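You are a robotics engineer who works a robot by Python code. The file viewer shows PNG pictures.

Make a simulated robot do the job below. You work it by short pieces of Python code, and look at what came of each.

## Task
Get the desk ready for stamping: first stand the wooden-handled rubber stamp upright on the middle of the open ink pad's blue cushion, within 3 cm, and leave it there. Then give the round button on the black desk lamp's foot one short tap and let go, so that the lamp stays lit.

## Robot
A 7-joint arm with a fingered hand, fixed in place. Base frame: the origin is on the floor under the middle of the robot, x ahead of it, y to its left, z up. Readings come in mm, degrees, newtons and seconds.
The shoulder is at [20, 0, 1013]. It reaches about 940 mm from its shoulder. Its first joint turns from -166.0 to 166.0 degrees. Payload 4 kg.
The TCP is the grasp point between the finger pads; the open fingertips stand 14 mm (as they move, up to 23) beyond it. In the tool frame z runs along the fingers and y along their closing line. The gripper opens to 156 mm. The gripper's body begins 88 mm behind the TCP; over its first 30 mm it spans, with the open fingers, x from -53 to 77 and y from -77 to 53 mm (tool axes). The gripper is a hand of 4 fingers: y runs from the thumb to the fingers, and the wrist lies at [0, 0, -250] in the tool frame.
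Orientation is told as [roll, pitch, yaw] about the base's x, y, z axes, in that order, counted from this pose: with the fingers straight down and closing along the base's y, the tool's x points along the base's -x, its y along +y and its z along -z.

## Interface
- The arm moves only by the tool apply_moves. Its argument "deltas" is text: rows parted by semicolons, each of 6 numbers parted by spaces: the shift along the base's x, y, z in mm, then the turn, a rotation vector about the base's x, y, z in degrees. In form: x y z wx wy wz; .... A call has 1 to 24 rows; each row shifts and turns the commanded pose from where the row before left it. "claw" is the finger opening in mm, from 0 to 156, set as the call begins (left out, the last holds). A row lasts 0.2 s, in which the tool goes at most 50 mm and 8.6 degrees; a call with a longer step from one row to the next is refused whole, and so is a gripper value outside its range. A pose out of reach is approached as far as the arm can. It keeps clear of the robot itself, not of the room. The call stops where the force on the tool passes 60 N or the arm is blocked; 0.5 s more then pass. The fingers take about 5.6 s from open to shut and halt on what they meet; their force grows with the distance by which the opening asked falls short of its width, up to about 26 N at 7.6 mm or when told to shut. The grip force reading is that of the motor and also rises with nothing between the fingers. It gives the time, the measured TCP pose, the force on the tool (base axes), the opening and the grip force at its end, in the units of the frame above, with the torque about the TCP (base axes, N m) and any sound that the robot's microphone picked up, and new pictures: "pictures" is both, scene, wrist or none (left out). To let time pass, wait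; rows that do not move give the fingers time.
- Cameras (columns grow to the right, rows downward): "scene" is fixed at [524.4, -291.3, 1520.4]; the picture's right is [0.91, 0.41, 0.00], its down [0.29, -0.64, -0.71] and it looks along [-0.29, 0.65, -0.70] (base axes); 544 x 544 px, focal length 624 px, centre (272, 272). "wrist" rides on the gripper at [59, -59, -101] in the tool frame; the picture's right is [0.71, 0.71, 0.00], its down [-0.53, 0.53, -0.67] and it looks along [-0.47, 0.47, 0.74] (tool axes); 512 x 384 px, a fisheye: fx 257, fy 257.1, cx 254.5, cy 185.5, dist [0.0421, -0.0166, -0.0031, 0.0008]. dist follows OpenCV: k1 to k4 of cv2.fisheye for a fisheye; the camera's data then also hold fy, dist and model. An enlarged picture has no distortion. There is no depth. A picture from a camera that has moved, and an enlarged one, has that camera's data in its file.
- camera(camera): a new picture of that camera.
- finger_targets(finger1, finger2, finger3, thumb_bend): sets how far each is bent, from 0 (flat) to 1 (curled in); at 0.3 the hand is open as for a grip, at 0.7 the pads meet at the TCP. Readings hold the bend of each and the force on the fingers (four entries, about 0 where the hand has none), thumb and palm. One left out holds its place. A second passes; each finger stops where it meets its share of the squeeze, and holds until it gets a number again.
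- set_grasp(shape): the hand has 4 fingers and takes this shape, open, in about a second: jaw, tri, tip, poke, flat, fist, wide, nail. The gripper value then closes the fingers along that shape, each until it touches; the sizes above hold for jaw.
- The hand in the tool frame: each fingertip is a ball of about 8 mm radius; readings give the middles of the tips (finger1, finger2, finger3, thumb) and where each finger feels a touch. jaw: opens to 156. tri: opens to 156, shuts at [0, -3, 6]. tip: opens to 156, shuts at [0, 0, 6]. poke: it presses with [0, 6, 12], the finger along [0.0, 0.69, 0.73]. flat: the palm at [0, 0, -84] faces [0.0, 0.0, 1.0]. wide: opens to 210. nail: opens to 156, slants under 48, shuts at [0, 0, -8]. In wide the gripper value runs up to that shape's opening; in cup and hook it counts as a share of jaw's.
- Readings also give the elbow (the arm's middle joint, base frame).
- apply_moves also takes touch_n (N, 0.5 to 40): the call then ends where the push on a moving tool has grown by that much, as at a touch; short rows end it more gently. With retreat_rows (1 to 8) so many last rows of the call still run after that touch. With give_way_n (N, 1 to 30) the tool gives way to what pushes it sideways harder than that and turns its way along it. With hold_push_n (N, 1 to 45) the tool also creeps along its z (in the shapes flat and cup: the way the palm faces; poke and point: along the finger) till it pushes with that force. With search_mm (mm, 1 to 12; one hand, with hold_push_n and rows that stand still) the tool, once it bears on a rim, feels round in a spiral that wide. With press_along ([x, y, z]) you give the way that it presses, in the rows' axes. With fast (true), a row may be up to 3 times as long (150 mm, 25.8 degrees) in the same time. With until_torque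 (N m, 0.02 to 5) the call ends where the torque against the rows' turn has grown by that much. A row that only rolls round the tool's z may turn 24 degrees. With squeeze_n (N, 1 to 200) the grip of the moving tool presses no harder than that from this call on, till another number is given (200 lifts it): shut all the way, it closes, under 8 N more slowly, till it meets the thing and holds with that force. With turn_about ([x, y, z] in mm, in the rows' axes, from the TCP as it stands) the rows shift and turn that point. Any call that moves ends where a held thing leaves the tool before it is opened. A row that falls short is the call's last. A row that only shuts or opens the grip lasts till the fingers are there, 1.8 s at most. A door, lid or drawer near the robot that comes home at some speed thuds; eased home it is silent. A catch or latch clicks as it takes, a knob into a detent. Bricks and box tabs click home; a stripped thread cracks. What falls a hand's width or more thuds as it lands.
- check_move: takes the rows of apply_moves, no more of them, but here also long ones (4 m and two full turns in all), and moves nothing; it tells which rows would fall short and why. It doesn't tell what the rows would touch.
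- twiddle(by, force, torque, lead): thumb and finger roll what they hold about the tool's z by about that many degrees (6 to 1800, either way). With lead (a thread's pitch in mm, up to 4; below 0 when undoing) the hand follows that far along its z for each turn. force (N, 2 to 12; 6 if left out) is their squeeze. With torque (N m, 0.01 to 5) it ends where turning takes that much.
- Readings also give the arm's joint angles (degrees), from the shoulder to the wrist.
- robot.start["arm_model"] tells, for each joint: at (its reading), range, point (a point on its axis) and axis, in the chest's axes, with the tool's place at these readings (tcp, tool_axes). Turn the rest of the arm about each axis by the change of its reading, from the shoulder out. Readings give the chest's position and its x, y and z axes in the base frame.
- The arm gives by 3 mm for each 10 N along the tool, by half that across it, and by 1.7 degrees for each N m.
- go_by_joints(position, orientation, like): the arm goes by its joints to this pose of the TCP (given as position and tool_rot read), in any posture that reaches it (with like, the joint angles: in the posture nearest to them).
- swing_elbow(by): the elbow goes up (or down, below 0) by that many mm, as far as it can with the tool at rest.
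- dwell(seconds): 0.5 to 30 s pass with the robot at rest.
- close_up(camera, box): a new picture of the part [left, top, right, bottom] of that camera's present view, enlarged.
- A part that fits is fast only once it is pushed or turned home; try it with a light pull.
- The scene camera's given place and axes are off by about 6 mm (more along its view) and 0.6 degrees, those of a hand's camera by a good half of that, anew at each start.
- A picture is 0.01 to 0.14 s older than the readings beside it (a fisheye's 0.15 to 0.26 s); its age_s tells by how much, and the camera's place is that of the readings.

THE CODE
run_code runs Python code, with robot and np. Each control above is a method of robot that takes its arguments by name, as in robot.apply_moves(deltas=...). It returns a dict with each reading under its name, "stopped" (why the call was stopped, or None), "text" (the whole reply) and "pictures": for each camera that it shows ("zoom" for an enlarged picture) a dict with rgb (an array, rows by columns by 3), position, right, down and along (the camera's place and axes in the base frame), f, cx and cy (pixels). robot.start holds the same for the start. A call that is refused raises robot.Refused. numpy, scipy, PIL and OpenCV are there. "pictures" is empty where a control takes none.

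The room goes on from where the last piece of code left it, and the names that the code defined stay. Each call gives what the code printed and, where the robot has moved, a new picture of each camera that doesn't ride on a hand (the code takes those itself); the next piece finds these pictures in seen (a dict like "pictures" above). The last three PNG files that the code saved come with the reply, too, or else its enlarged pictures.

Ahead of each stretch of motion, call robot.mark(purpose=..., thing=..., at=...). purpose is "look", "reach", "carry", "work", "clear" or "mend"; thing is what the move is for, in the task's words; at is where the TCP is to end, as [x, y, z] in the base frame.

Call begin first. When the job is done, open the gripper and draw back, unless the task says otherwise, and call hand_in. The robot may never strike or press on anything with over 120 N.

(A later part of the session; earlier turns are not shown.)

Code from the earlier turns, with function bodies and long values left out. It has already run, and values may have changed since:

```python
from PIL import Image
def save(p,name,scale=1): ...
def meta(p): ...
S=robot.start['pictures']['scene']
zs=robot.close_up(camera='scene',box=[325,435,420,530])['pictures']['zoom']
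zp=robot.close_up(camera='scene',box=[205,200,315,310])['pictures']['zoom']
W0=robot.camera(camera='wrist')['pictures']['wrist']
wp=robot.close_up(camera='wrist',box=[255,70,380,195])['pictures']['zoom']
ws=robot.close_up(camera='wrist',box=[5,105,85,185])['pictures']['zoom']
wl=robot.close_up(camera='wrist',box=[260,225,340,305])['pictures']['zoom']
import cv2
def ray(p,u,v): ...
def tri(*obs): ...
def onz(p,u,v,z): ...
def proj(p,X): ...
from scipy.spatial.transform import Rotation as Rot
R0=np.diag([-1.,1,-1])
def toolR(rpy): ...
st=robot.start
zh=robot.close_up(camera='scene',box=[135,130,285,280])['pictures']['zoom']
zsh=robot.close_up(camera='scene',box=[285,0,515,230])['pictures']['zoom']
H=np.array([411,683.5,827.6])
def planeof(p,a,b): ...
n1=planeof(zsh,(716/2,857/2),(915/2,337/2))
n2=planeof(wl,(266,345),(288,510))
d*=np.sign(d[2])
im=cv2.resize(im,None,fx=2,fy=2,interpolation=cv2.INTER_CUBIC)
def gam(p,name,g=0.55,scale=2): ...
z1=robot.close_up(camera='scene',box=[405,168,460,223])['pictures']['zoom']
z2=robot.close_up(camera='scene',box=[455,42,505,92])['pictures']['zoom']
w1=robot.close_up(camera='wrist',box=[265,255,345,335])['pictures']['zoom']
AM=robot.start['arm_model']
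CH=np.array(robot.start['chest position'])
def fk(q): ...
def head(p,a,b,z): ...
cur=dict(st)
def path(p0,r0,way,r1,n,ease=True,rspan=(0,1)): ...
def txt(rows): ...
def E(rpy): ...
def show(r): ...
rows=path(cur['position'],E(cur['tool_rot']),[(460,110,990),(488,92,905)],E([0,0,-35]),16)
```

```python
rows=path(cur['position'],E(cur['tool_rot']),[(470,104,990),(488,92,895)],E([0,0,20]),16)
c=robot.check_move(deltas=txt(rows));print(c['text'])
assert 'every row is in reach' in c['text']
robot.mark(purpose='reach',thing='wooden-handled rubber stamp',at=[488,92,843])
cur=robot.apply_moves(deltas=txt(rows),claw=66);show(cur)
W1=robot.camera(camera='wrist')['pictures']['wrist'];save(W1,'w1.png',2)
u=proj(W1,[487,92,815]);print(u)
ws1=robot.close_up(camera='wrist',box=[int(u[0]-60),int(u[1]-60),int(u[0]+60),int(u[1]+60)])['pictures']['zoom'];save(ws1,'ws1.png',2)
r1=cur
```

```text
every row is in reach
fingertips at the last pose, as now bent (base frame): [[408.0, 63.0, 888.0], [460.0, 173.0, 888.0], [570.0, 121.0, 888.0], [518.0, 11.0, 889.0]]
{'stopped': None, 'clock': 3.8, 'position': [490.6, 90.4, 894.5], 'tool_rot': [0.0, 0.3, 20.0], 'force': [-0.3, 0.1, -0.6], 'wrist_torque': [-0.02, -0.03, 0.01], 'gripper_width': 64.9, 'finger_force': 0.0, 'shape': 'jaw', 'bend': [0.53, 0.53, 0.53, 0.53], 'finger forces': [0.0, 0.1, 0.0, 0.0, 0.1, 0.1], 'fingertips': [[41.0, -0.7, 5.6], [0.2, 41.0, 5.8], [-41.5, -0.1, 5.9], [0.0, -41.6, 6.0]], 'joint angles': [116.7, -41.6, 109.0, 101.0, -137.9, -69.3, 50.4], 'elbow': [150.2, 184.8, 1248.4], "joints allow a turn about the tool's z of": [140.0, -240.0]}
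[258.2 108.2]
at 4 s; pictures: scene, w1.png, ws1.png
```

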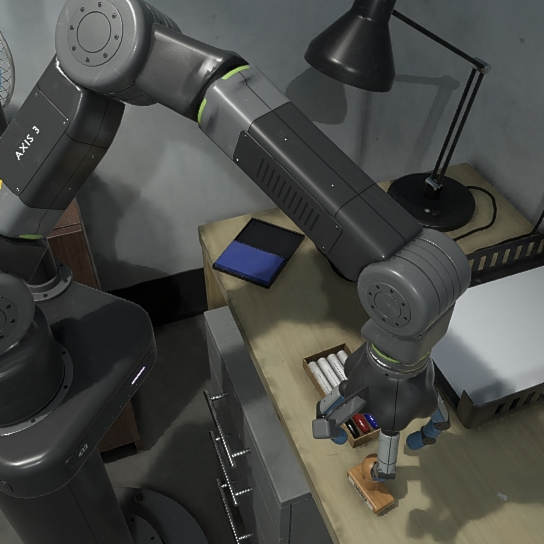

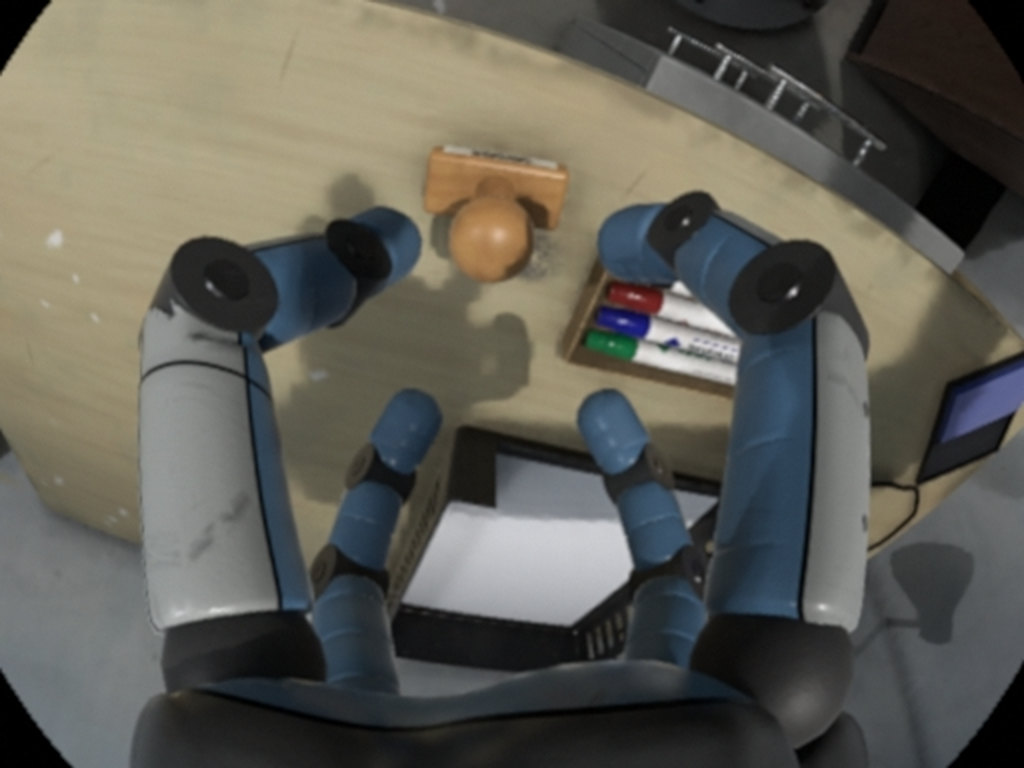

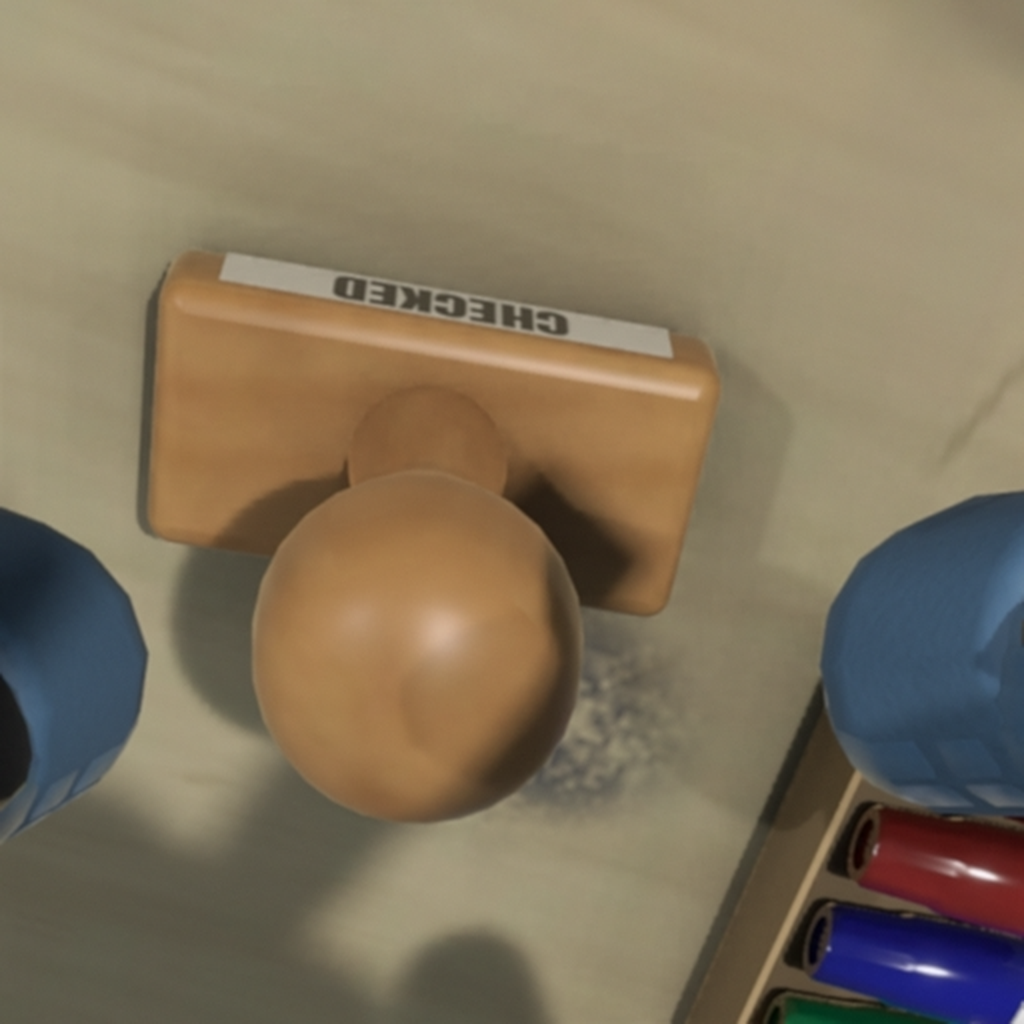

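```python
from scipy.optimize import least_squares
print('knob ww',tri((ws,222,313),(ws1,417/2,646/2)),'ws',tri((zs,286,182),(ws1,417/2,646/2)))
print('label C',tri((ws,327,224),(ws1,673/2,358/2)),tri((zs,138,232),(ws1,673/2,358/2)))
print('label D',tri((ws,238,242),(ws1,219/2,280/2)),tri((zs,273.5,417),(ws1,219/2,280/2)))
print(fk(cur['joint angles']))
wb1=robot.close_up(camera='wrist',box=[205,115,375,285])['pictures']['zoom'];save(wb1,'wb1.png',2)
zb=robot.close_up(camera='scene',box=[295,320,519,544])['pictures']['zoom'];save(zb,'zb.png',2)
wp1=robot.close_up(camera='wrist',box=[432,170,512,250])['pictures']['zoom'];gam(wp1,'wp1.png',0.7)
```

```text
knob ww (array([496.4,  90.8, 828.8]), [0.4, 0.4]) ws (array([486.6,  73.4, 868.2]), [0.5, 0.5])
label C (array([467.5,  93.5, 781.1]), [0.5, 0.5]) (array([462.2,  72.1, 833.8]), [2.6, 2.6])
label D (array([508.6,  65.3, 781.1]), [0.7, 0.7]) (array([498.4,  55.5, 813.9]), [2.2, 2.2])
(array([489.6,  90.5, 894.1]), array([[-0.9, -0.3, -0. ],
       [-0.3,  0.9, -0. ],
       [ 0. , -0. , -1. ]]), [array([ 19.2,   0.3, 847.8]), array([  19.2,    0.3, 1012.5]), array([  48.3,   58.2, 1085.6]), array([ 151.9,  185.8, 1248. ]), array([ 272.1,  169.1, 1232.5]), array([ 490. ,   90.6, 1144.4]), array([ 489.9,   90.6, 1074.4])], [array([ 0.,  0., -1.]), array([ 0.9, -0.4,  0. ]), array([0.3, 0.6, 0.7]), array([ 0. ,  0.8, -0.6]), array([ 0.9, -0.3, -0.4]), array([-0.3, -0.9,  0. ]), array([-0., -0., -1.])])
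at 4 s; pictures: wb1.png, zb.png, wp1.png
```

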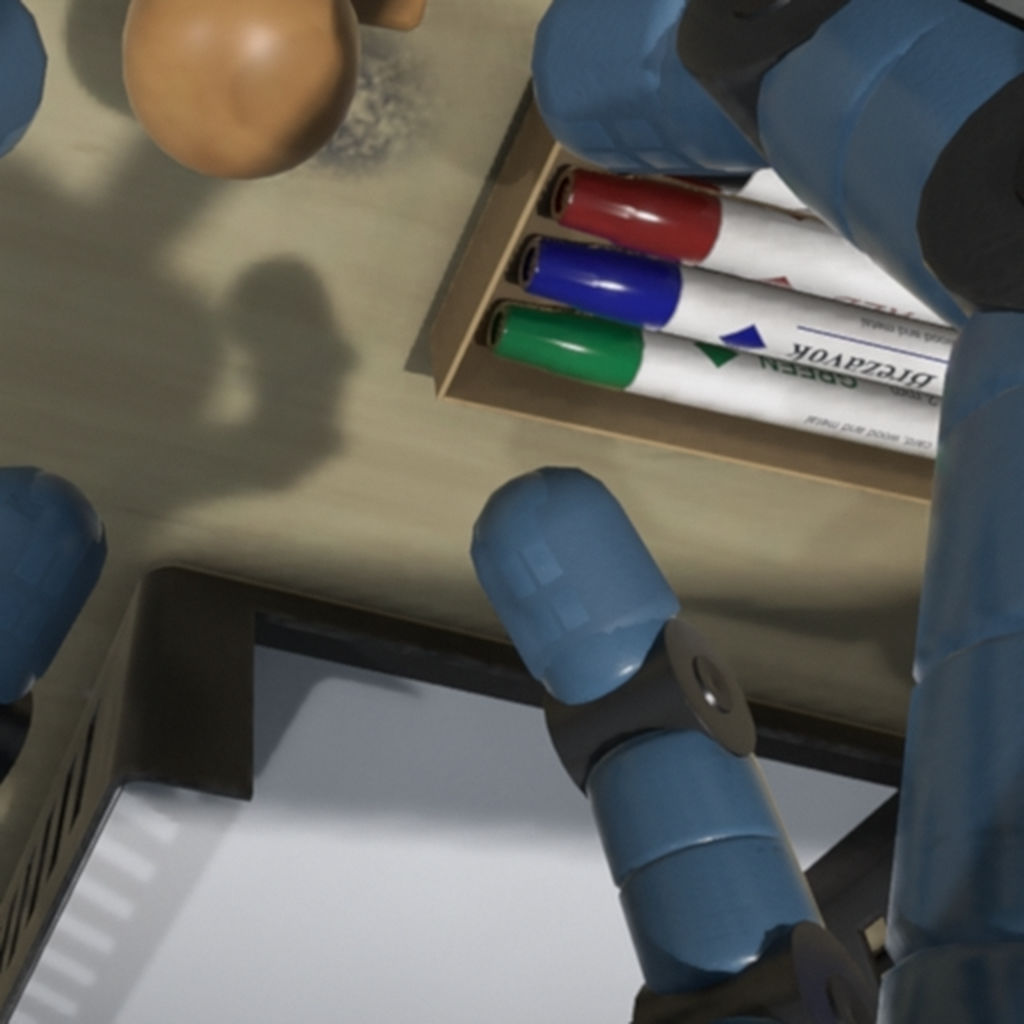

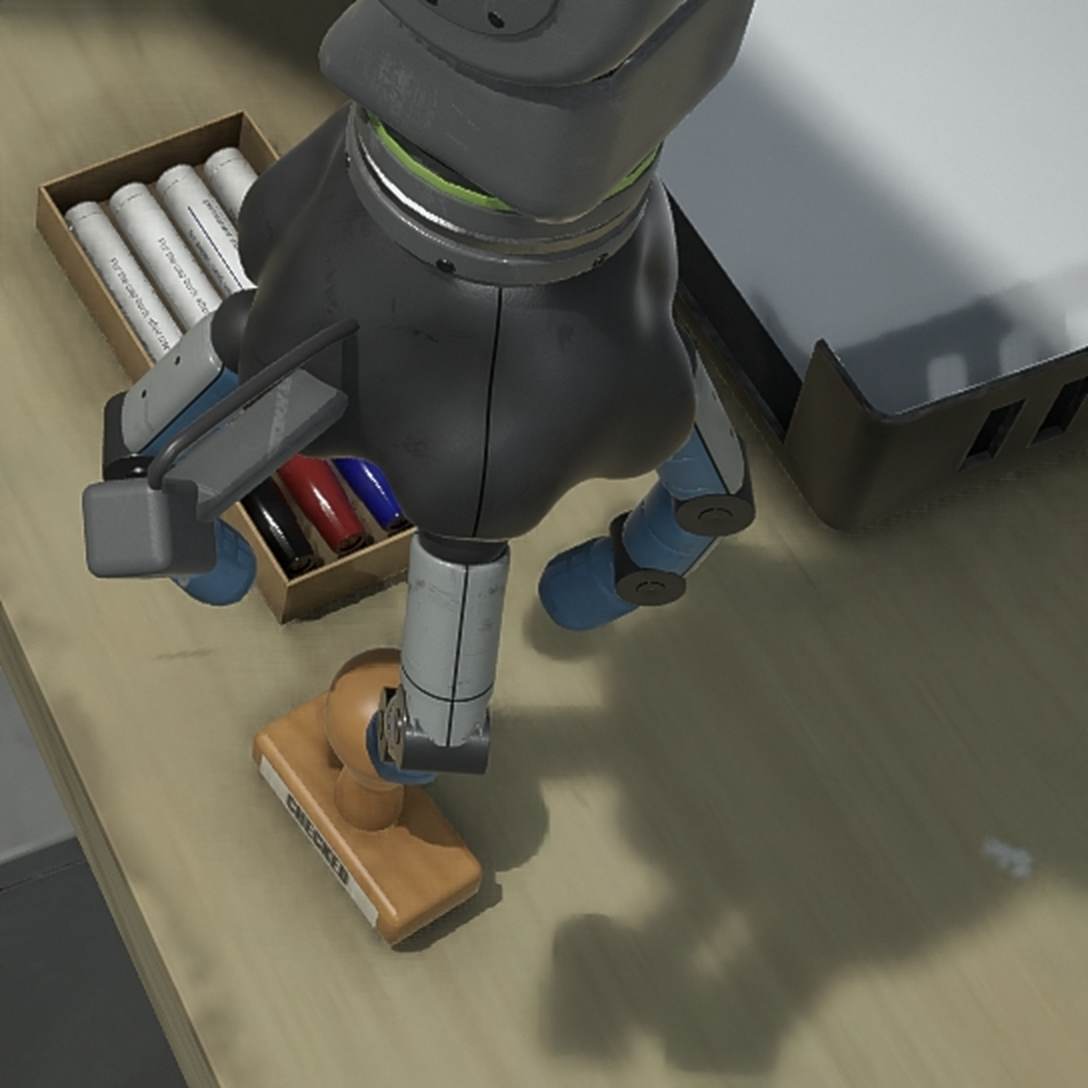

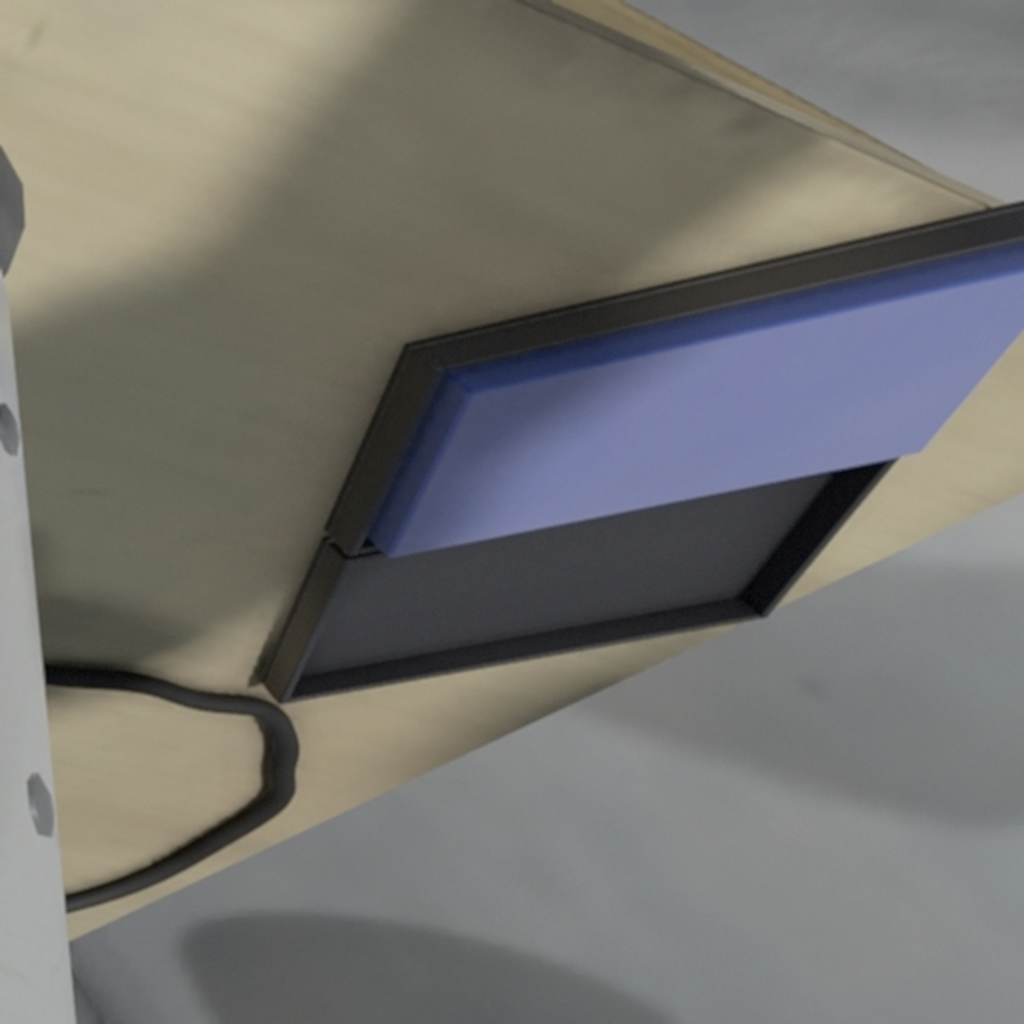

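```python
def tipsW(r,nom=None):
    T=np.array(r['fingertips'] if nom is None else nom,float);return np.array(r['position'])+T@toolR(r['tool_rot']).T
h=lambda p,u,v:(p,u/2,v/2)
OBS={
'A':[(zp,138,203),(wp,358,222),h(wp1,920,452)],
'B':[(zp,391,289),(wp,138,374),h(wp1,390,557)],
'C':[(zp,308,405),(wp,39,271),h(wp1,470,393)],
'D':[(zp,51,309),(wp,266,92)],
'lid1':[(zp,236,86),(wp,452,342),h(wp1,766,616)],
'lid2':[(zp,495,172),(wp,229,473),h(wp1,281,703)],
'padbase':[(zp,316,442),(wp,26,259),h(wp1,405,344)],
'button':[h(z1,600,879),(wl,138,246)],
'spot':[h(z1,443,843),(wl,174,227)],
'knob':[(zs,286,182),(ws,222,313),h(ws1,417,646)],
'labC':[(zs,138,232),(ws,327,224),h(ws1,673,358)],
'labD':[(zs,273.5,417),(ws,238,242),h(ws1,219,280)],
'traytip':[h(zb,820,340),h(wb1,251,799)],
'box1':[h(zb,39,187),(W0,148.5,127)],
'box2':[h(zb,244,113),(W0,159,167)],
}
n0=[[86,0,6],[0,86,6],[-86,0,6],[0,-86,6]];n1=[[41.2,0,6],[0,41.2,6],[-41.2,0,6],[0,-41.2,6]]
T0=tipsW(st,n0);T1=tipsW(r1,n1)
KN=[(T0[0],h(zh,139,400)),(T0[3],h(zh,299,793)),(T0[2],h(zh,943,632)),(T0[1],h(zh,725,272)),(T1[0],h(zb,218,567)),(T1[2],h(zb,578,590)),(T1[1],h(wb1,545,540)),(T1[2],h(wb1,35,540))]
def isS(p): return np.linalg.norm(np.array(p['position'])-S['position'])<1
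def key(p): return tuple(np.round(p['position']).astype(int))
def bundle(OBS,KN,weak=('box1','box2','knob')):
    names=list(OBS);views=sorted({key(o[0]) for v in OBS.values() for o in v if not isS(o[0])}|{key(o[0]) for _,o in KN if not isS(o[0])})
    def fix(p,x,view=True):
        A=np.array([p['right'],p['down'],p['along']]).T;c=x[:6] if isS(p) else x[6:12]
        pos=np.array(p['position'])+A@c[:3];A=A@Rot.from_rotvec(c[3:],degrees=True).as_matrix()
        if view and not isS(p) and key(p) in views:
            i=12+6*views.index(key(p));pos=pos+x[i:i+3];A=Rot.from_rotvec(x[i+3:i+6],degrees=True).as_matrix()@A
        q=dict(p);q.update(position=pos,right=A[:,0],down=A[:,1],along=A[:,2]);return q
    nb=12+6*len(views)
    def res(x):
        r=[x[:3]/np.array([5,5,8]),x[3:6]/0.5,x[6:9]/2.5,x[9:12]/0.3]
        for i in range(len(views)): r+=[x[12+6*i:15+6*i]/0.6,x[15+6*i:18+6*i]/0.12]
        for j,nm in enumerate(names):
            X=x[nb+3*j:nb+3*j+3]
            for p,u,v in OBS[nm]:
                o,d=ray(fix(p,x),u,v);r.append(np.cross(X-o,d)/(1.5 if nm in weak else 0.5))
        for X,(p,u,v) in KN:
            o,d=ray(fix(p,x,False),u,v);r.append(np.cross(X-o,d)/1.5)
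        return np.concatenate(r)
    x0=np.r_[np.zeros(nb),np.concatenate([tri(*OBS[n])[0] for n in names])]
    s=least_squares(res,x0);cov=np.linalg.inv(s.jac.T@s.jac);sd=np.sqrt(np.diag(cov))
    print('cost',s.cost,'scene',np.round(s.x[:6],2).tolist(),'wrist',np.round(s.x[6:12],2).tolist())
    P={n:s.x[nb+3*j:nb+3*j+3] for j,n in enumerate(names)}
    for j,n in enumerate(names): print(n,P[n],sd[nb+3*j:nb+3*j+3])
    return P,(lambda p:fix(p,s.x))
P,FX=bundle(OBS,KN)
q=FX(ws1);zt=P['labC'][2]+3
cs=[onz(q,u/2,v/2,zt) for u,v in [(163,283),(720,372),(667,620),(148,538)]];print(cs,np.mean(cs,0),onz(q,428/2,463/2,zt))
print('knob dia',328/2/q['f']*((P['knob']-q['position'])@q['along']))
```

```text
cost 13.180052352020985 scene [5.53, 2.55, -13.12, -0.17, 0.1, 0.11] wrist [-0.2, -2.39, -0.74, -0.13, -0.1, 0.12]
A [129.9 430.  783. ] [1.2 1.8 2. ]
B [230.9 425.9 782.8] [1.1 1.6 1.9]
C [227.9 362.3 782.4] [1.  1.5 1.7]
D [127.4 366.2 784.2] [1.2 1.7 2.1]
lid1 [130.6 508.2 778.5] [1.3 2.1 2.3]
lid2 [238.7 503.4 778.1] [1.2 1.9 2.1]
padbase [231.9 359.4 769.1] [1.1 1.5 1.8]
button [441.1 644.1 793. ] [1.5 2.4 2.6]
spot [425.8 649.  788.7] [1.5 2.4 2.6]
knob [495.3  89.  828.8] [1.3 1.6 2.6]
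labC [466.4  91.6 780.7] [0.9 1.3 2.2]
labD [507.2  63.3 780.9] [1.  1.3 2.4]
traytip [570.2 243.2 831.2] [1.2 2.  2.4]
box1 [341.9 237.7 782.4] [1.5 1.8 2.6]
box2 [390.6 288.2 786.2] [1.6 1.9 2.7]
[array([512. ,  60.2, 783.7]), array([462.3,  94.1, 783.7]), array([478.2, 118.7, 783.7]), array([528.4,  83.6, 783.7])] [495.2  89.2 783.7] [495.4  89.5 783.7]
knob dia 31.031156736065856
at 4 s; pictures: none, as the robot has not moved
```

```python
G=np.array([495.0,89.3,832.5])
rows=path(cur['position'],E(cur['tool_rot']),[(495,89.3,865),G],E(cur['tool_rot']),5)
robot.mark(purpose='reach',thing='wooden-handled rubber stamp',at=G.tolist())
cur=robot.apply_moves(deltas=txt(rows));show(cur);r2=cur
W2=robot.camera(camera='wrist')['pictures']['wrist']
u=proj(W2,[495,89,810]);
ws2=robot.close_up(camera='wrist',box=[int(u[0]-90),int(u[1]-80),int(u[0]+90),int(u[1]+100)])['pictures']['zoom'];save(ws2,'ws2.png',2)
print(proj(FX(ws2),P['knob'])*2,proj(FX(ws2),P['labC'])*2,proj(FX(ws2),P['labD'])*2)
```

```text
{'stopped': None, 'clock': 5.2, 'position': [492.9, 90.0, 831.2], 'tool_rot': [-0.1, 0.2, 19.9], 'force': [0.0, -0.3, 0.5], 'wrist_torque': [0.01, 0.0, 0.01], 'gripper_width': 64.9, 'finger_force': 0.1, 'shape': 'jaw', 'bend': [0.53, 0.53, 0.53, 0.53], 'finger forces': [0.0, 0.1, 0.0, 0.0, 0.0, 0.0], 'fingertips': [[41.0, -0.7, 5.6], [0.2, 41.0, 5.8], [-41.5, -0.1, 5.9], [0.0, -41.6, 6.0]], 'joint angles': [120.4, -46.6, 114.9, 103.3, -132.4, -62.9, 47.3], 'elbow': [176.3, 194.8, 1226.6], "joints allow a turn about the tool's z of": [140.0, -230.0]}
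[520.9 609.3] [743.9 300.1] [342.2 237. ]
at 5 s; pictures: scene, ws2.png
```

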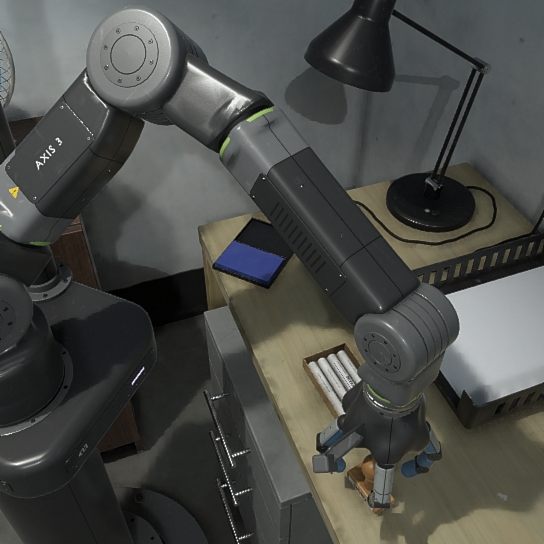

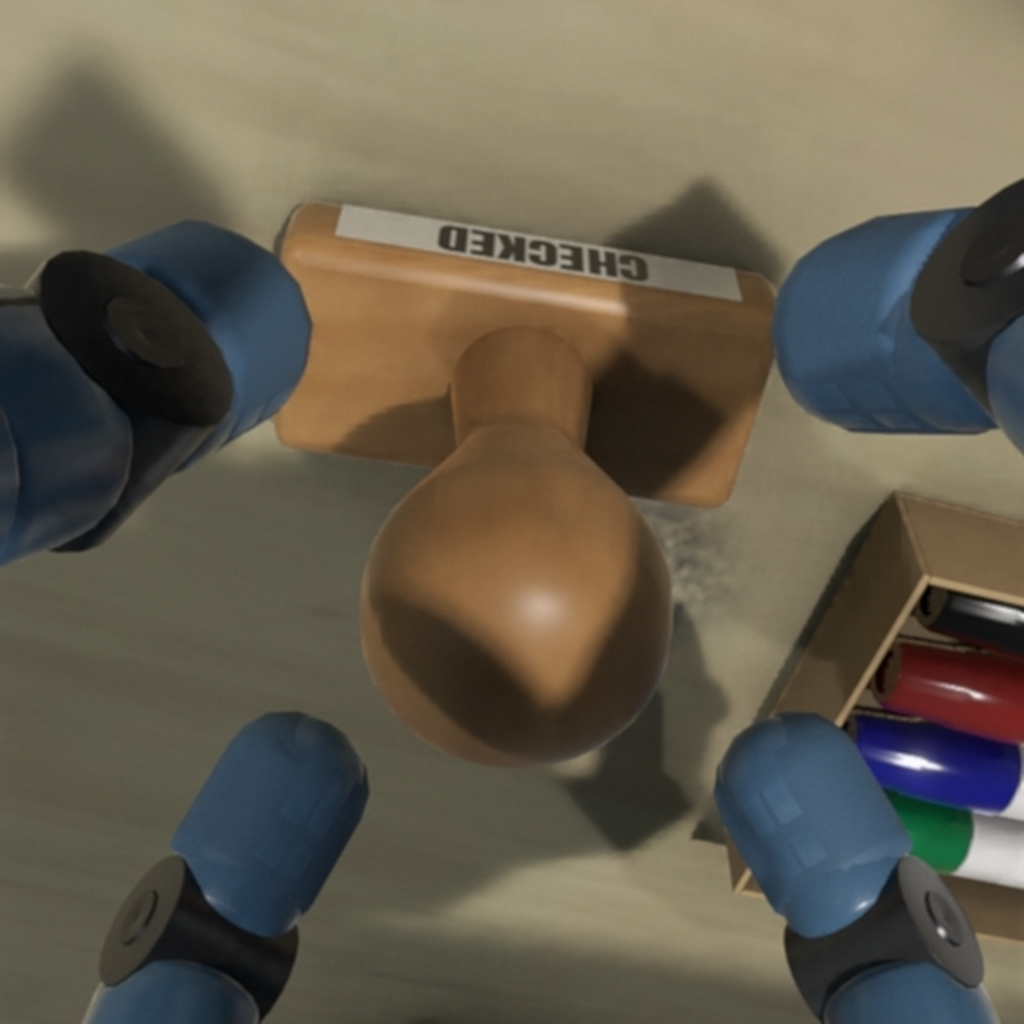

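```python
OBS['labC'].append(h(ws2,743,301));OBS['labD'].append(h(ws2,335,236));OBS['knob'].append(h(ws2,517,610))
P,FX=bundle(OBS,KN)
robot.mark(purpose='reach',thing='wooden-handled rubber stamp',at=[495.5,89,832])
cur=robot.apply_moves(deltas='1.5 -0.5 0.4 0 0 0; 1.1 -0.5 0.3 0 0 0; 0 0 0 0 0 0; 0 0 0 0 0 0; 0 0 0 0 0 0; 0 0 0 0 0 0',claw=0,squeeze_n=12);show(cur)
ws3=robot.close_up(camera='wrist',box=[int(u[0]-90),int(u[1]-80),int(u[0]+90),int(u[1]+100)])['pictures']['zoom'];save(ws3,'ws3.png',2)
```

```text
cost 13.640852463412328 scene [5.19, 2.16, -13.25, -0.19, 0.13, 0.1] wrist [-0.09, -2.38, -0.85, -0.13, -0.13, 0.1]
A [130.  430.  782.9] [1.2 1.7 1.9]
B [231.1 425.8 782.8] [1.1 1.6 1.8]
C [228.  362.3 782.3] [1.  1.4 1.6]
D [127.5 366.1 784.1] [1.1 1.7 2. ]
lid1 [130.8 508.2 778.4] [1.3 2.1 2.1]
lid2 [238.9 503.3 778. ] [1.2 1.8 2. ]
padbase [232.1 359.4 769.1] [1.  1.4 1.7]
button [441.3 644.  793.1] [1.5 2.3 2.5]
spot [426.  648.9 788.7] [1.5 2.3 2.5]
knob [495.4  88.8 829.2] [1.2 1.5 2.4]
labC [466.5  91.4 781.2] [0.8 1.3 2.1]
labD [507.4  63.  781.3] [0.9 1.2 2.2]
traytip [570.3 243.1 831.3] [1.1 2.  2.3]
box1 [342.1 237.5 782.6] [1.5 1.8 2.6]
box2 [390.8 288.  786.4] [1.5 1.9 2.6]
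{'stopped': None, 'clock': 7.0, 'position': [495.0, 89.2, 833.0], 'tool_rot': [-0.1, 0.2, 20.0], 'force': [-0.8, -0.8, 0.9], 'mean force': [-0.03, -0.06, 0.03], 'wrist_torque': [-0.01, 0.02, 0.03], 'gripper_width': 23.8, 'finger_force': 9.6, 'shape': 'jaw', 'bend': [0.62, 0.62, 0.63, 0.64], 'finger forces': [1.6, 1.3, 1.9, 0.0, 1.0, 0.0], 'fingertips': [[22.3, -0.3, 7.2], [0.2, 20.8, 7.4], [-20.3, -0.1, 6.7], [-0.7, -20.9, 7.7]], 'touch': [[15.8, 0.5, 5.6], [1.2, 16.2, 4.6], [-15.0, -0.2, 5.2], [1.4, -14.9, 4.2]], 'joint angles': [121.2, -46.2, 115.7, 102.7, -133.2, -62.8, 47.8], 'elbow': [177.8, 191.5, 1226.6], "joints allow a turn about the tool's z of": [140.0, -230.0]}
at 7 s; pictures: scene, ws3.png
```

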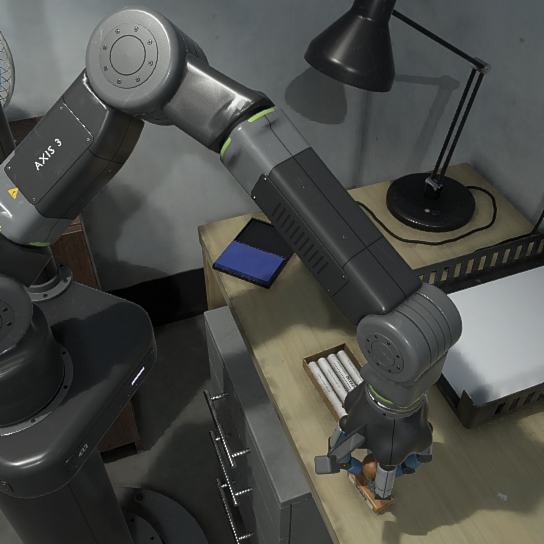

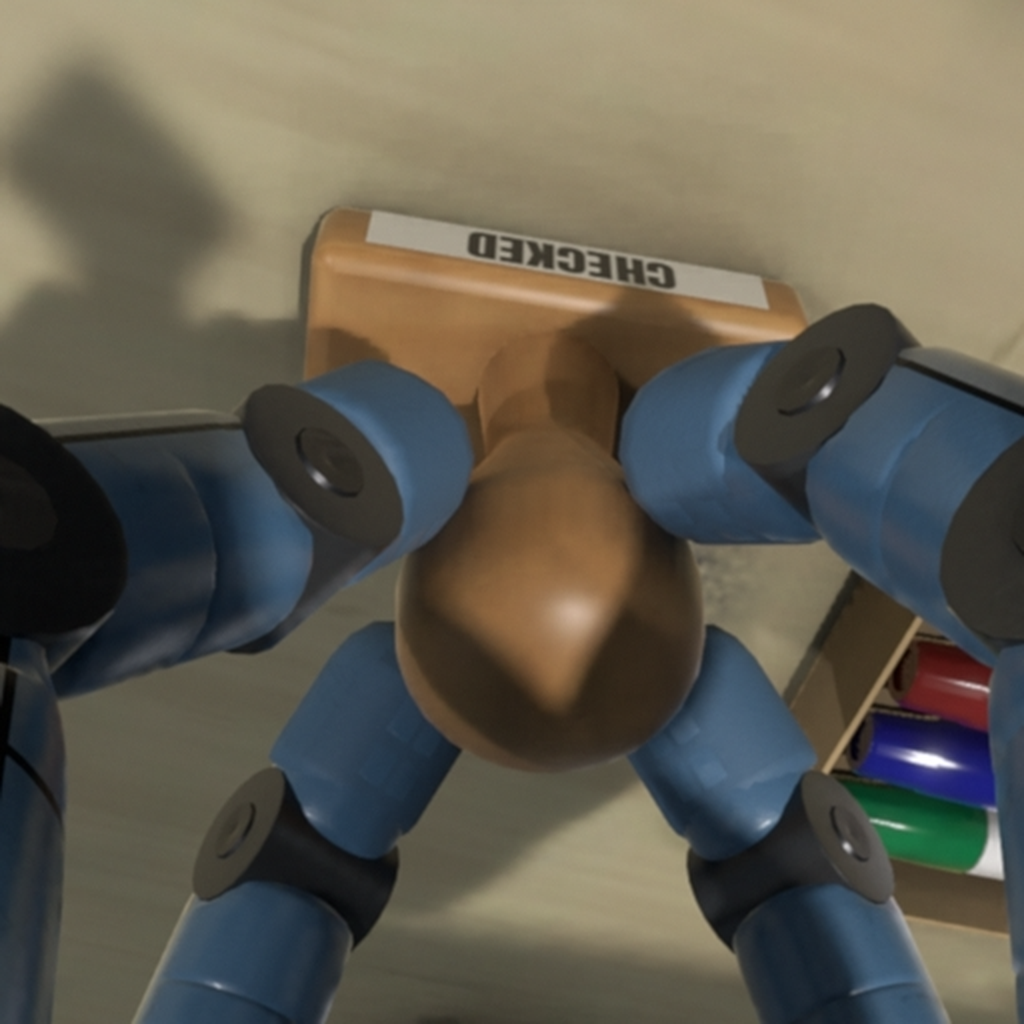

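```python
Sf=FX(S)
print('wall foot',onz(Sf,158,324,0),onz(Sf,203,313,0))
print('desk',[onz(Sf,*q,768) for q in [(198,227),(468,163),(335,543)]])
Hh=tri((FX(z1),560/2,335/2),(FX(w1),450/2,280/2))[0];print('hinge',Hh)
LP={}
for hd in (-32,-38,-35):
    n=np.array([np.cos(np.radians(hd)),np.sin(np.radians(hd)),0])
    for k,q in {'elbow':(925,310),'shade joint':(510,58),'rimC':(299,340),'neck':(405,65)}.items():
        o,dd=ray(FX(zsh),q[0]/2,q[1]/2);t=((Hh-o)@n)/(dd@n);LP[k]=o+t*dd
    print(hd,LP)
def jac(q):
    p,R,pts,axs=fk(q);return np.array([np.r_[np.cross(a,p-o)/1000,a] for a,o in zip(axs,pts)]).T
RG=np.array(AM['range']);mid=RG.mean(1);hw=(RG[:,1]-RG[:,0])/2
def sim(q,rows,k=0.0):
    q=np.array(q,float);p,R,_,_=fk(q);out=[]
    for r in rows:
        for s in range(4):
            p=p+r[:3]/4;R=Rot.from_rotvec(r[3:]/4,degrees=True).as_matrix()@R
            for it in range(3):
                pp,RR,_,_=fk(q);e=np.r_[(p-pp)/1000,Rot.from_matrix(R@RR.T).as_rotvec()];J=jac(q);Ji=np.linalg.pinv(J)
                q=q+np.degrees(Ji@e)+((np.eye(7)-Ji@J)@(-k*(q-mid)) if it==0 else 0)
        out.append(q.copy())
    return np.array(out)
rows0=path(st['position'],E(st['tool_rot']),[(470,104,990),(488,92,895)],E([0,0,20]),16)
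C=np.mean([P[k] for k in 'ABCD'],0);print(C)
rows=path(cur['position'],E(cur['tool_rot']),[(495,89,935),(420,150,925),(215,340,925),(178,392,880)],E([0,0,52.5]),18)
for k in (0,0.003,0.01,0.03):
    a=sim(st['joint angles'],rows0,k)[-1];b=sim(cur['joint angles'],rows,k)[-1]
    print(k,a,'|',b,fk(b)[2][3])
print(robot.check_move(deltas=txt(rows)))
```

```text
wall foot [-334.4  740.4   -0. ] [-225.4  841.     0. ]
desk [array([ 44.6, 452.2, 768. ]), array([461.5, 865.8, 768. ]), array([478.5,   8.9, 768. ])]
hinge [420.9 695.2 816.1]
-32 {'elbow': array([ 448.4,  739.2, 1039.8]), 'shade joint': array([ 332.3,  553.4, 1178. ]), 'rimC': array([ 294.8,  493.4, 1110.5]), 'neck': array([ 310.7,  518.9, 1185.2])}
-38 {'elbow': array([ 449. ,  731.2, 1043.6]), 'shade joint': array([ 327.2,  575.2, 1169. ]), 'rimC': array([ 286. ,  522.5, 1095.1]), 'neck': array([ 303.6,  545.1, 1174.2])}
-35 {'elbow': array([ 448.7,  734.9, 1041.8]), 'shade joint': array([ 329.6,  564.8, 1173.3]), 'rimC': array([ 290.2,  508.5, 1102.5]), 'neck': array([ 307. ,  532.6, 1179.5])}
[179.1 396.1 783. ]
0 [  14.2   23.    30.7  101.4 -193.5  -59.2   91.4] | [  49.6  -36.8  103.   114.2 -139.1  -63.2   72.9] [ -83.9  177.7 1268.2]
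0.003 [  11.9   22.5   27.7  101.4 -192.1  -59.    90.3] | [  46.8  -50.2   93.5  114.2 -126.4  -72.2   63.9] [-125.9  209.2 1219.3]
0.01 [   6.5   21.6   21.2  101.4 -189.1  -58.6   88. ] | [  46.8  -63.3   86.3  114.2 -115.9  -82.4   57.6] [-152.   237.2 1160.9]
0.03 [ 111.6  -61.8   90.8  101.4 -117.6  -83.8   38.7] | [  47.3  -68.1   83.9  114.2 -112.4  -86.4   55.8] [-157.6  246.3 1137.8]
{'stopped': None, 'text': "would fall short: row 15, 16, 17, 18 (row 15: the arm would meet the robot's body; short by 17.0 mm and 1.0 degrees; another posture of the arm reaches the last pose)\nfingertips at the last pose, as now bent (base frame): [[165.0, 375.0, 873.0], [161.0, 407.0, 873.0], [192.0, 409.0, 873.0], [196.0, 380.0, 873.0]]", 'would fall short': "row 15, 16, 17, 18 (row 15: the arm would meet the robot's body; short by 17.0 mm and 1.0 degrees; another posture of the arm reaches the last pose)", 'fingertips at the last pose, as now bent (base frame)': [[165.0, 375.0, 873.0], [161.0, 407.0, 873.0], [192.0, 409.0, 873.0], [196.0, 380.0, 873.0]], 'pictures': {}}
at 7 s; pictures: scene
```

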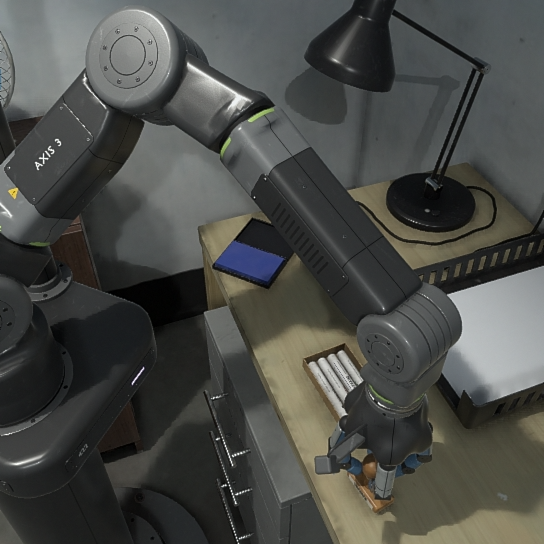

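```python
rowsd=path(r1['position'],E(r1['tool_rot']),[(495,89.3,865),r2['position']],E(r1['tool_rot']),5)
for k in (0,0.003,0.01): print(k,sim(r1['joint angles'],rowsd,k)[-1],r2['joint angles'])
for z in (750,800,850): print('mast',onz(Sf,48,281,z))
def ik(p,R,q0,fixi=None,fixv=None):
    def f(q):
        pp,RR,_,_=fk(q);r=np.r_[p-pp,Rot.from_matrix(R@RR.T).as_rotvec(degrees=True)*5,(q-q0)*0.003]
        if fixi is not None: r=np.r_[r,(q[fixi]-fixv)*0.3]
        return r
    s=least_squares(f,np.clip(q0,RG[:,0]+.1,RG[:,1]-.1),bounds=(RG[:,0],RG[:,1]));return s.x,np.linalg.norm(s.fun[:6])
qc=np.array(cur['joint angles'])
ql,_=ik(np.array([490,95,900.]),toolR([0,0,20]),qc);print('lift',ql)
for z in (890,848):
  for q5 in (-160,-155,-150,-145,-140):
    q,e=ik(np.array([179,396,z*1.]),toolR([0,0,52.5]),np.array([49.6,-36.8,103,114,-139,-63,73]),4,q5)
    print(z,q,round(e,2),fk(q)[2][3])
    if z==890: print('    ',[np.round(fk(ql+(q-ql)*t)[0]).tolist() for t in (.25,.5,.75)],np.degrees(np.arccos(-fk((ql+q)/2)[1][2,2])))
b=sim(qc,rows,0);print([np.round(fk(x)[2][3]).tolist() for x in b[11:]])
```

```text
0 [ 120.4  -46.4  115.   103.5 -132.5  -62.8   47.2] [120.4, -46.6, 114.9, 103.3, -132.4, -62.9, 47.3]
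0.003 [ 118.4  -49.7  111.1  103.5 -128.5  -65.3   44.8] [120.4, -46.6, 114.9, 103.3, -132.4, -62.9, 47.3]
0.01 [ 115.7  -56.6  104.5  103.5 -121.2  -70.7   40.8] [120.4, -46.6, 114.9, 103.3, -132.4, -62.9, 47.3]
mast [-135.4  235.9  750. ]
mast [-92.5 201.5 800. ]
mast [-49.5 167.1 850. ]
lift [ 116.3  -40.8  109.2  100.4 -138.8  -69.6   51.4]
890 [  63.9  -20.5  125.   112.7 -160.   -56.9   89.1] 0.0 [ -12.3  134.  1310.2]
     [[440.0, 197.0, 895.0], [369.0, 284.0, 892.0], [280.0, 351.0, 890.0]] 1.1657611500601488
890 [  58.4  -23.9  117.6  112.7 -155.   -58.3   85.1] 0.0 [ -30.2  143.5 1303.2]
     [[441.0, 199.0, 898.0], [369.0, 287.0, 895.0], [280.0, 354.0, 893.0]] 0.3681896145243736
890 [  54.3  -27.8  111.6  112.7 -150.   -60.    81.1] 0.0 [ -48.2  153.6 1294.4]
     [[441.0, 200.0, 899.0], [370.0, 289.0, 897.0], [280.0, 355.0, 894.0]] 0.12652433072537497
890 [  51.4  -32.   106.5  112.7 -145.   -62.2   77.3] 0.0 [ -65.9  164.3 1283.3]
     [[441.0, 201.0, 899.0], [369.0, 290.0, 897.0], [280.0, 356.0, 894.0]] 0.26870113494422376
890 [  49.4  -36.5  102.1  112.7 -140.   -64.8   73.5] 0.0 [ -83.5  175.8 1269.6]
     [[441.0, 202.0, 898.0], [369.0, 290.0, 896.0], [279.0, 356.0, 893.0]] 0.19590665418211703
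848 [  73.4  -22.3  136.   114.9 -160.   -50.4   89.3] 0.0 [   1.6  150.  1303.6]
848 [  67.3  -25.   128.4  114.9 -155.   -51.7   85.3] 0.0 [ -15.3  158.1 1297.8]
848 [  62.3  -28.2  121.9  114.9 -150.   -53.3   81.4] 0.0 [ -32.3  166.6 1290.2]
848 [  58.4  -31.7  116.3  114.9 -145.   -55.3   77.6] 0.0 [ -49.6  175.7 1280.8]
848 [  55.2  -35.7  111.4  114.9 -140.   -57.7   73.9] 0.0 [ -66.9  185.2 1269.1]
[[-43.0, 159.0, 1292.0], [-55.0, 160.0, 1289.0], [-65.0, 162.0, 1285.0], [-73.0, 165.0, 1281.0], [-78.0, 169.0, 1276.0], [-82.0, 173.0, 1272.0], [-84.0, 178.0, 1268.0]]
at 7 s; pictures: none, as the robot has not moved
```

```python
ax=LP['rimC']-LP['neck'];ax/=np.linalg.norm(ax);e1=np.cross(ax,[0,0,1]);e1/=np.linalg.norm(e1);e2=np.cross(ax,e1)
def ring(c,r,a=e1,b=e2,n=36): t=np.linspace(0,2*np.pi,n,endpoint=False);return c+r*(np.outer(np.cos(t),a)+np.outer(np.sin(t),b))
SH=np.vstack([ring(LP['rimC']-ax*d,r) for d,r in [(0,68),(18,65),(40,53),(60,42),(83,30),(105,30),(130,30)]])
seg=lambda a,b,n:np.linspace(a,b,n)
RODS=np.vstack([seg(Hh-[0,0,28],Hh,4),seg(Hh,LP['elbow'],20),seg(LP['elbow'],LP['shade joint'],20)])
tr1=tri((Sf,385,278),(FX(W0),203,228))[0];TRAY=np.vstack([seg(tr1,tr1+np.array([.707,.707,0])*330,30),seg(tr1,tr1+np.array([.707,-.707,0])*40,4)]);print(tr1)
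im=cv2.resize(np.array(seen['scene']['rgb']).astype(np.uint8),None,fx=2,fy=2,interpolation=cv2.INTER_CUBIC)
for X in np.vstack([SH,RODS,TRAY]): cv2.circle(im,tuple(int(a) for a in proj(Sf,X)*2),2,(255,0,0),-1)
def spheres(q):
    p,R,pts,axs=fk(q);w=pts[5];o=[]
    for t in (-25,0,25): o.append((w+axs[5]*t,47))
    for t in range(40,260,30): o.append((w-axs[4]*t,45))
    o.append((pts[3],70))
    for z,r in ((-200,45),(-165,40),(-115,56)): o.append((p+R@[0,0,z],r))
    o.append((p+R@[62,-62,-108],20))
    return o
for c_,r_ in spheres(cur['joint angles']): cv2.circle(im,tuple(int(a) for a in proj(Sf,c_)*2),int(2*r_*Sf['f']/((c_-Sf['position'])@Sf['along'])),(0,255,0),1)
Image.fromarray(im).save('m.png')
def clear(q):
    sp=spheres(q);return [round(min(np.linalg.norm(O-c,axis=1).min()-r-m for c,r in sp)) for O,m in ((SH,0),(RODS,14),(TRAY,2))]
for tgt in ([179,396,890.],[180,365,895.],[180,350,900.]):
    q,e=ik(np.array(tgt),toolR([0,0,52.5]),np.array([55,-25,115,114,-155,-58,85.]),4,-156)
    print(tgt,q,fk(q)[2][3],[clear(ql+(q-ql)*t)[0] for t in np.linspace(0,1,11)])
q,e=ik(np.array([179,396,848.]),toolR([0,0,52.5]),np.array([55,-25,115,114,-155,-58,85.]),4,-152);print(clear(q))
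B=P['button']
def pressR(tilt,az,yaw):
    a=np.radians(az);return Rot.from_rotvec(np.array([-np.sin(a),np.cos(a),0])*tilt,degrees=True)*Rot.from_euler('z',yaw,degrees=True)
for tilt in (25,30,35,40,50):
  for az in (-105,-90,-75,-60):
    R=pressR(tilt,az,az+225).as_matrix()@R0;p=B+[0,0,8]-R@[0,0,6];o=[]
    for q5 in (-160,-140,-120):
        q,e=ik(p,R,np.array([100,-70,130,40,-150,-40,0.]),4,q5);o.append((round(e),clear(q),np.round(fk(q)[2][3]).astype(int).tolist()))
    print(tilt,az,o)
```

```text
[412.7 402.4 830.1]
[179, 396, 890.0] [  59.3  -23.2  118.9  112.7 -156.   -58.    85.9] [ -26.6  141.5 1304.8] [246, 239, 220, 188, 143, 100, 62, 34, 22, 28, 49]
[180, 365, 895.0] [  49.9  -21.1  107.9  118.1 -156.   -57.5   83.3] [ -36.2  121.1 1312.2] [246, 240, 223, 191, 149, 111, 79, 56, 47, 52, 71]
[180, 350, 900.0] [  43.8  -20.5  100.9  120.4 -156.   -57.9   81.9] [ -42.6  110.4 1315. ] [246, 240, 224, 192, 152, 116, 88, 68, 60, 66, 82]
[52, 177, 211]
25 -105 [(1, [-6, 45, 68], [165, 280, 1103]), (0, [-6, 45, 68], [165, 280, 1103]), (0, [-4, 46, 68], [153, 289, 1092])]
25 -90 [(1, [3, 47, 71], [192, 272, 1076]), (0, [3, 48, 70], [191, 272, 1076]), (0, [3, 48, 70], [186, 276, 1072])]
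25 -75 [(7, [31, 52, 75], [230, 251, 1020]), (7, [31, 52, 75], [230, 252, 1021]), (7, [30, 52, 75], [229, 252, 1022])]
25 -60 [(26, [37, 61, 70], [234, 248, 1021]), (26, [37, 61, 69], [234, 248, 1021]), (26, [37, 61, 69], [234, 248, 1021])]
30 -105 [(1, [0, 53, 62], [152, 279, 1123]), (1, [0, 53, 62], [152, 279, 1124]), (0, [2, 54, 62], [146, 283, 1119])]
30 -90 [(1, [6, 56, 64], [179, 273, 1100]), (1, [7, 56, 63], [179, 273, 1100]), (0, [7, 56, 63], [179, 273, 1101])]
30 -75 [(2, [45, 55, 67], [236, 246, 1015]), (1, [35, 56, 66], [223, 255, 1040]), (0, [34, 57, 66], [221, 256, 1044])]
30 -60 [(21, [53, 65, 61], [240, 243, 1016]), (21, [53, 65, 61], [240, 243, 1016]), (21, [53, 65, 60], [240, 243, 1017])]
35 -105 [(2, [7, 60, 56], [144, 277, 1137]), (1, [7, 61, 56], [144, 277, 1137]), (0, [7, 61, 55], [144, 277, 1137])]
35 -90 [(2, [15, 63, 56], [173, 272, 1114]), (1, [15, 64, 56], [172, 272, 1114]), (0, [15, 64, 55], [172, 272, 1115])]
35 -75 [(1, [37, 64, 57], [211, 260, 1067]), (1, [37, 64, 57], [211, 260, 1068]), (0, [37, 65, 57], [210, 261, 1069])]
35 -60 [(17, [67, 70, 51], [244, 239, 1015]), (17, [67, 70, 51], [244, 239, 1015]), (17, [67, 70, 51], [244, 239, 1015])]
40 -105 [(3, [16, 67, 49], [139, 275, 1145]), (2, [16, 67, 49], [139, 275, 1146]), (1, [17, 68, 48], [138, 275, 1146])]
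40 -90 [(2, [25, 70, 48], [169, 270, 1123]), (1, [25, 71, 48], [169, 270, 1123]), (1, [25, 71, 47], [168, 270, 1123])]
40 -75 [(2, [46, 71, 48], [207, 261, 1079]), (1, [46, 72, 47], [207, 261, 1079]), (0, [46, 72, 47], [207, 261, 1080])]
40 -60 [(13, [80, 75, 42], [247, 236, 1015]), (13, [81, 76, 42], [247, 236, 1015]), (13, [81, 76, 41], [247, 236, 1015])]
50 -105 [(5, [38, 78, 34], [133, 274, 1152]), (3, [39, 79, 34], [133, 274, 1152]), (2, [40, 79, 33], [133, 274, 1152])]
50 -90 [(3, [48, 83, 31], [167, 269, 1128]), (2, [48, 83, 31], [167, 269, 1128]), (1, [49, 83, 30], [167, 269, 1129])]
50 -75 [(2, [67, 84, 28], [207, 259, 1084]), (1, [67, 84, 28], [207, 259, 1085]), (1, [67, 85, 28], [206, 259, 1085])]
50 -60 [(10, [105, 86, 22], [250, 233, 1015]), (10, [105, 86, 22], [250, 233, 1015]), (10, [105, 86, 22], [250, 233, 1015])]
at 7 s; pictures: m.png
```

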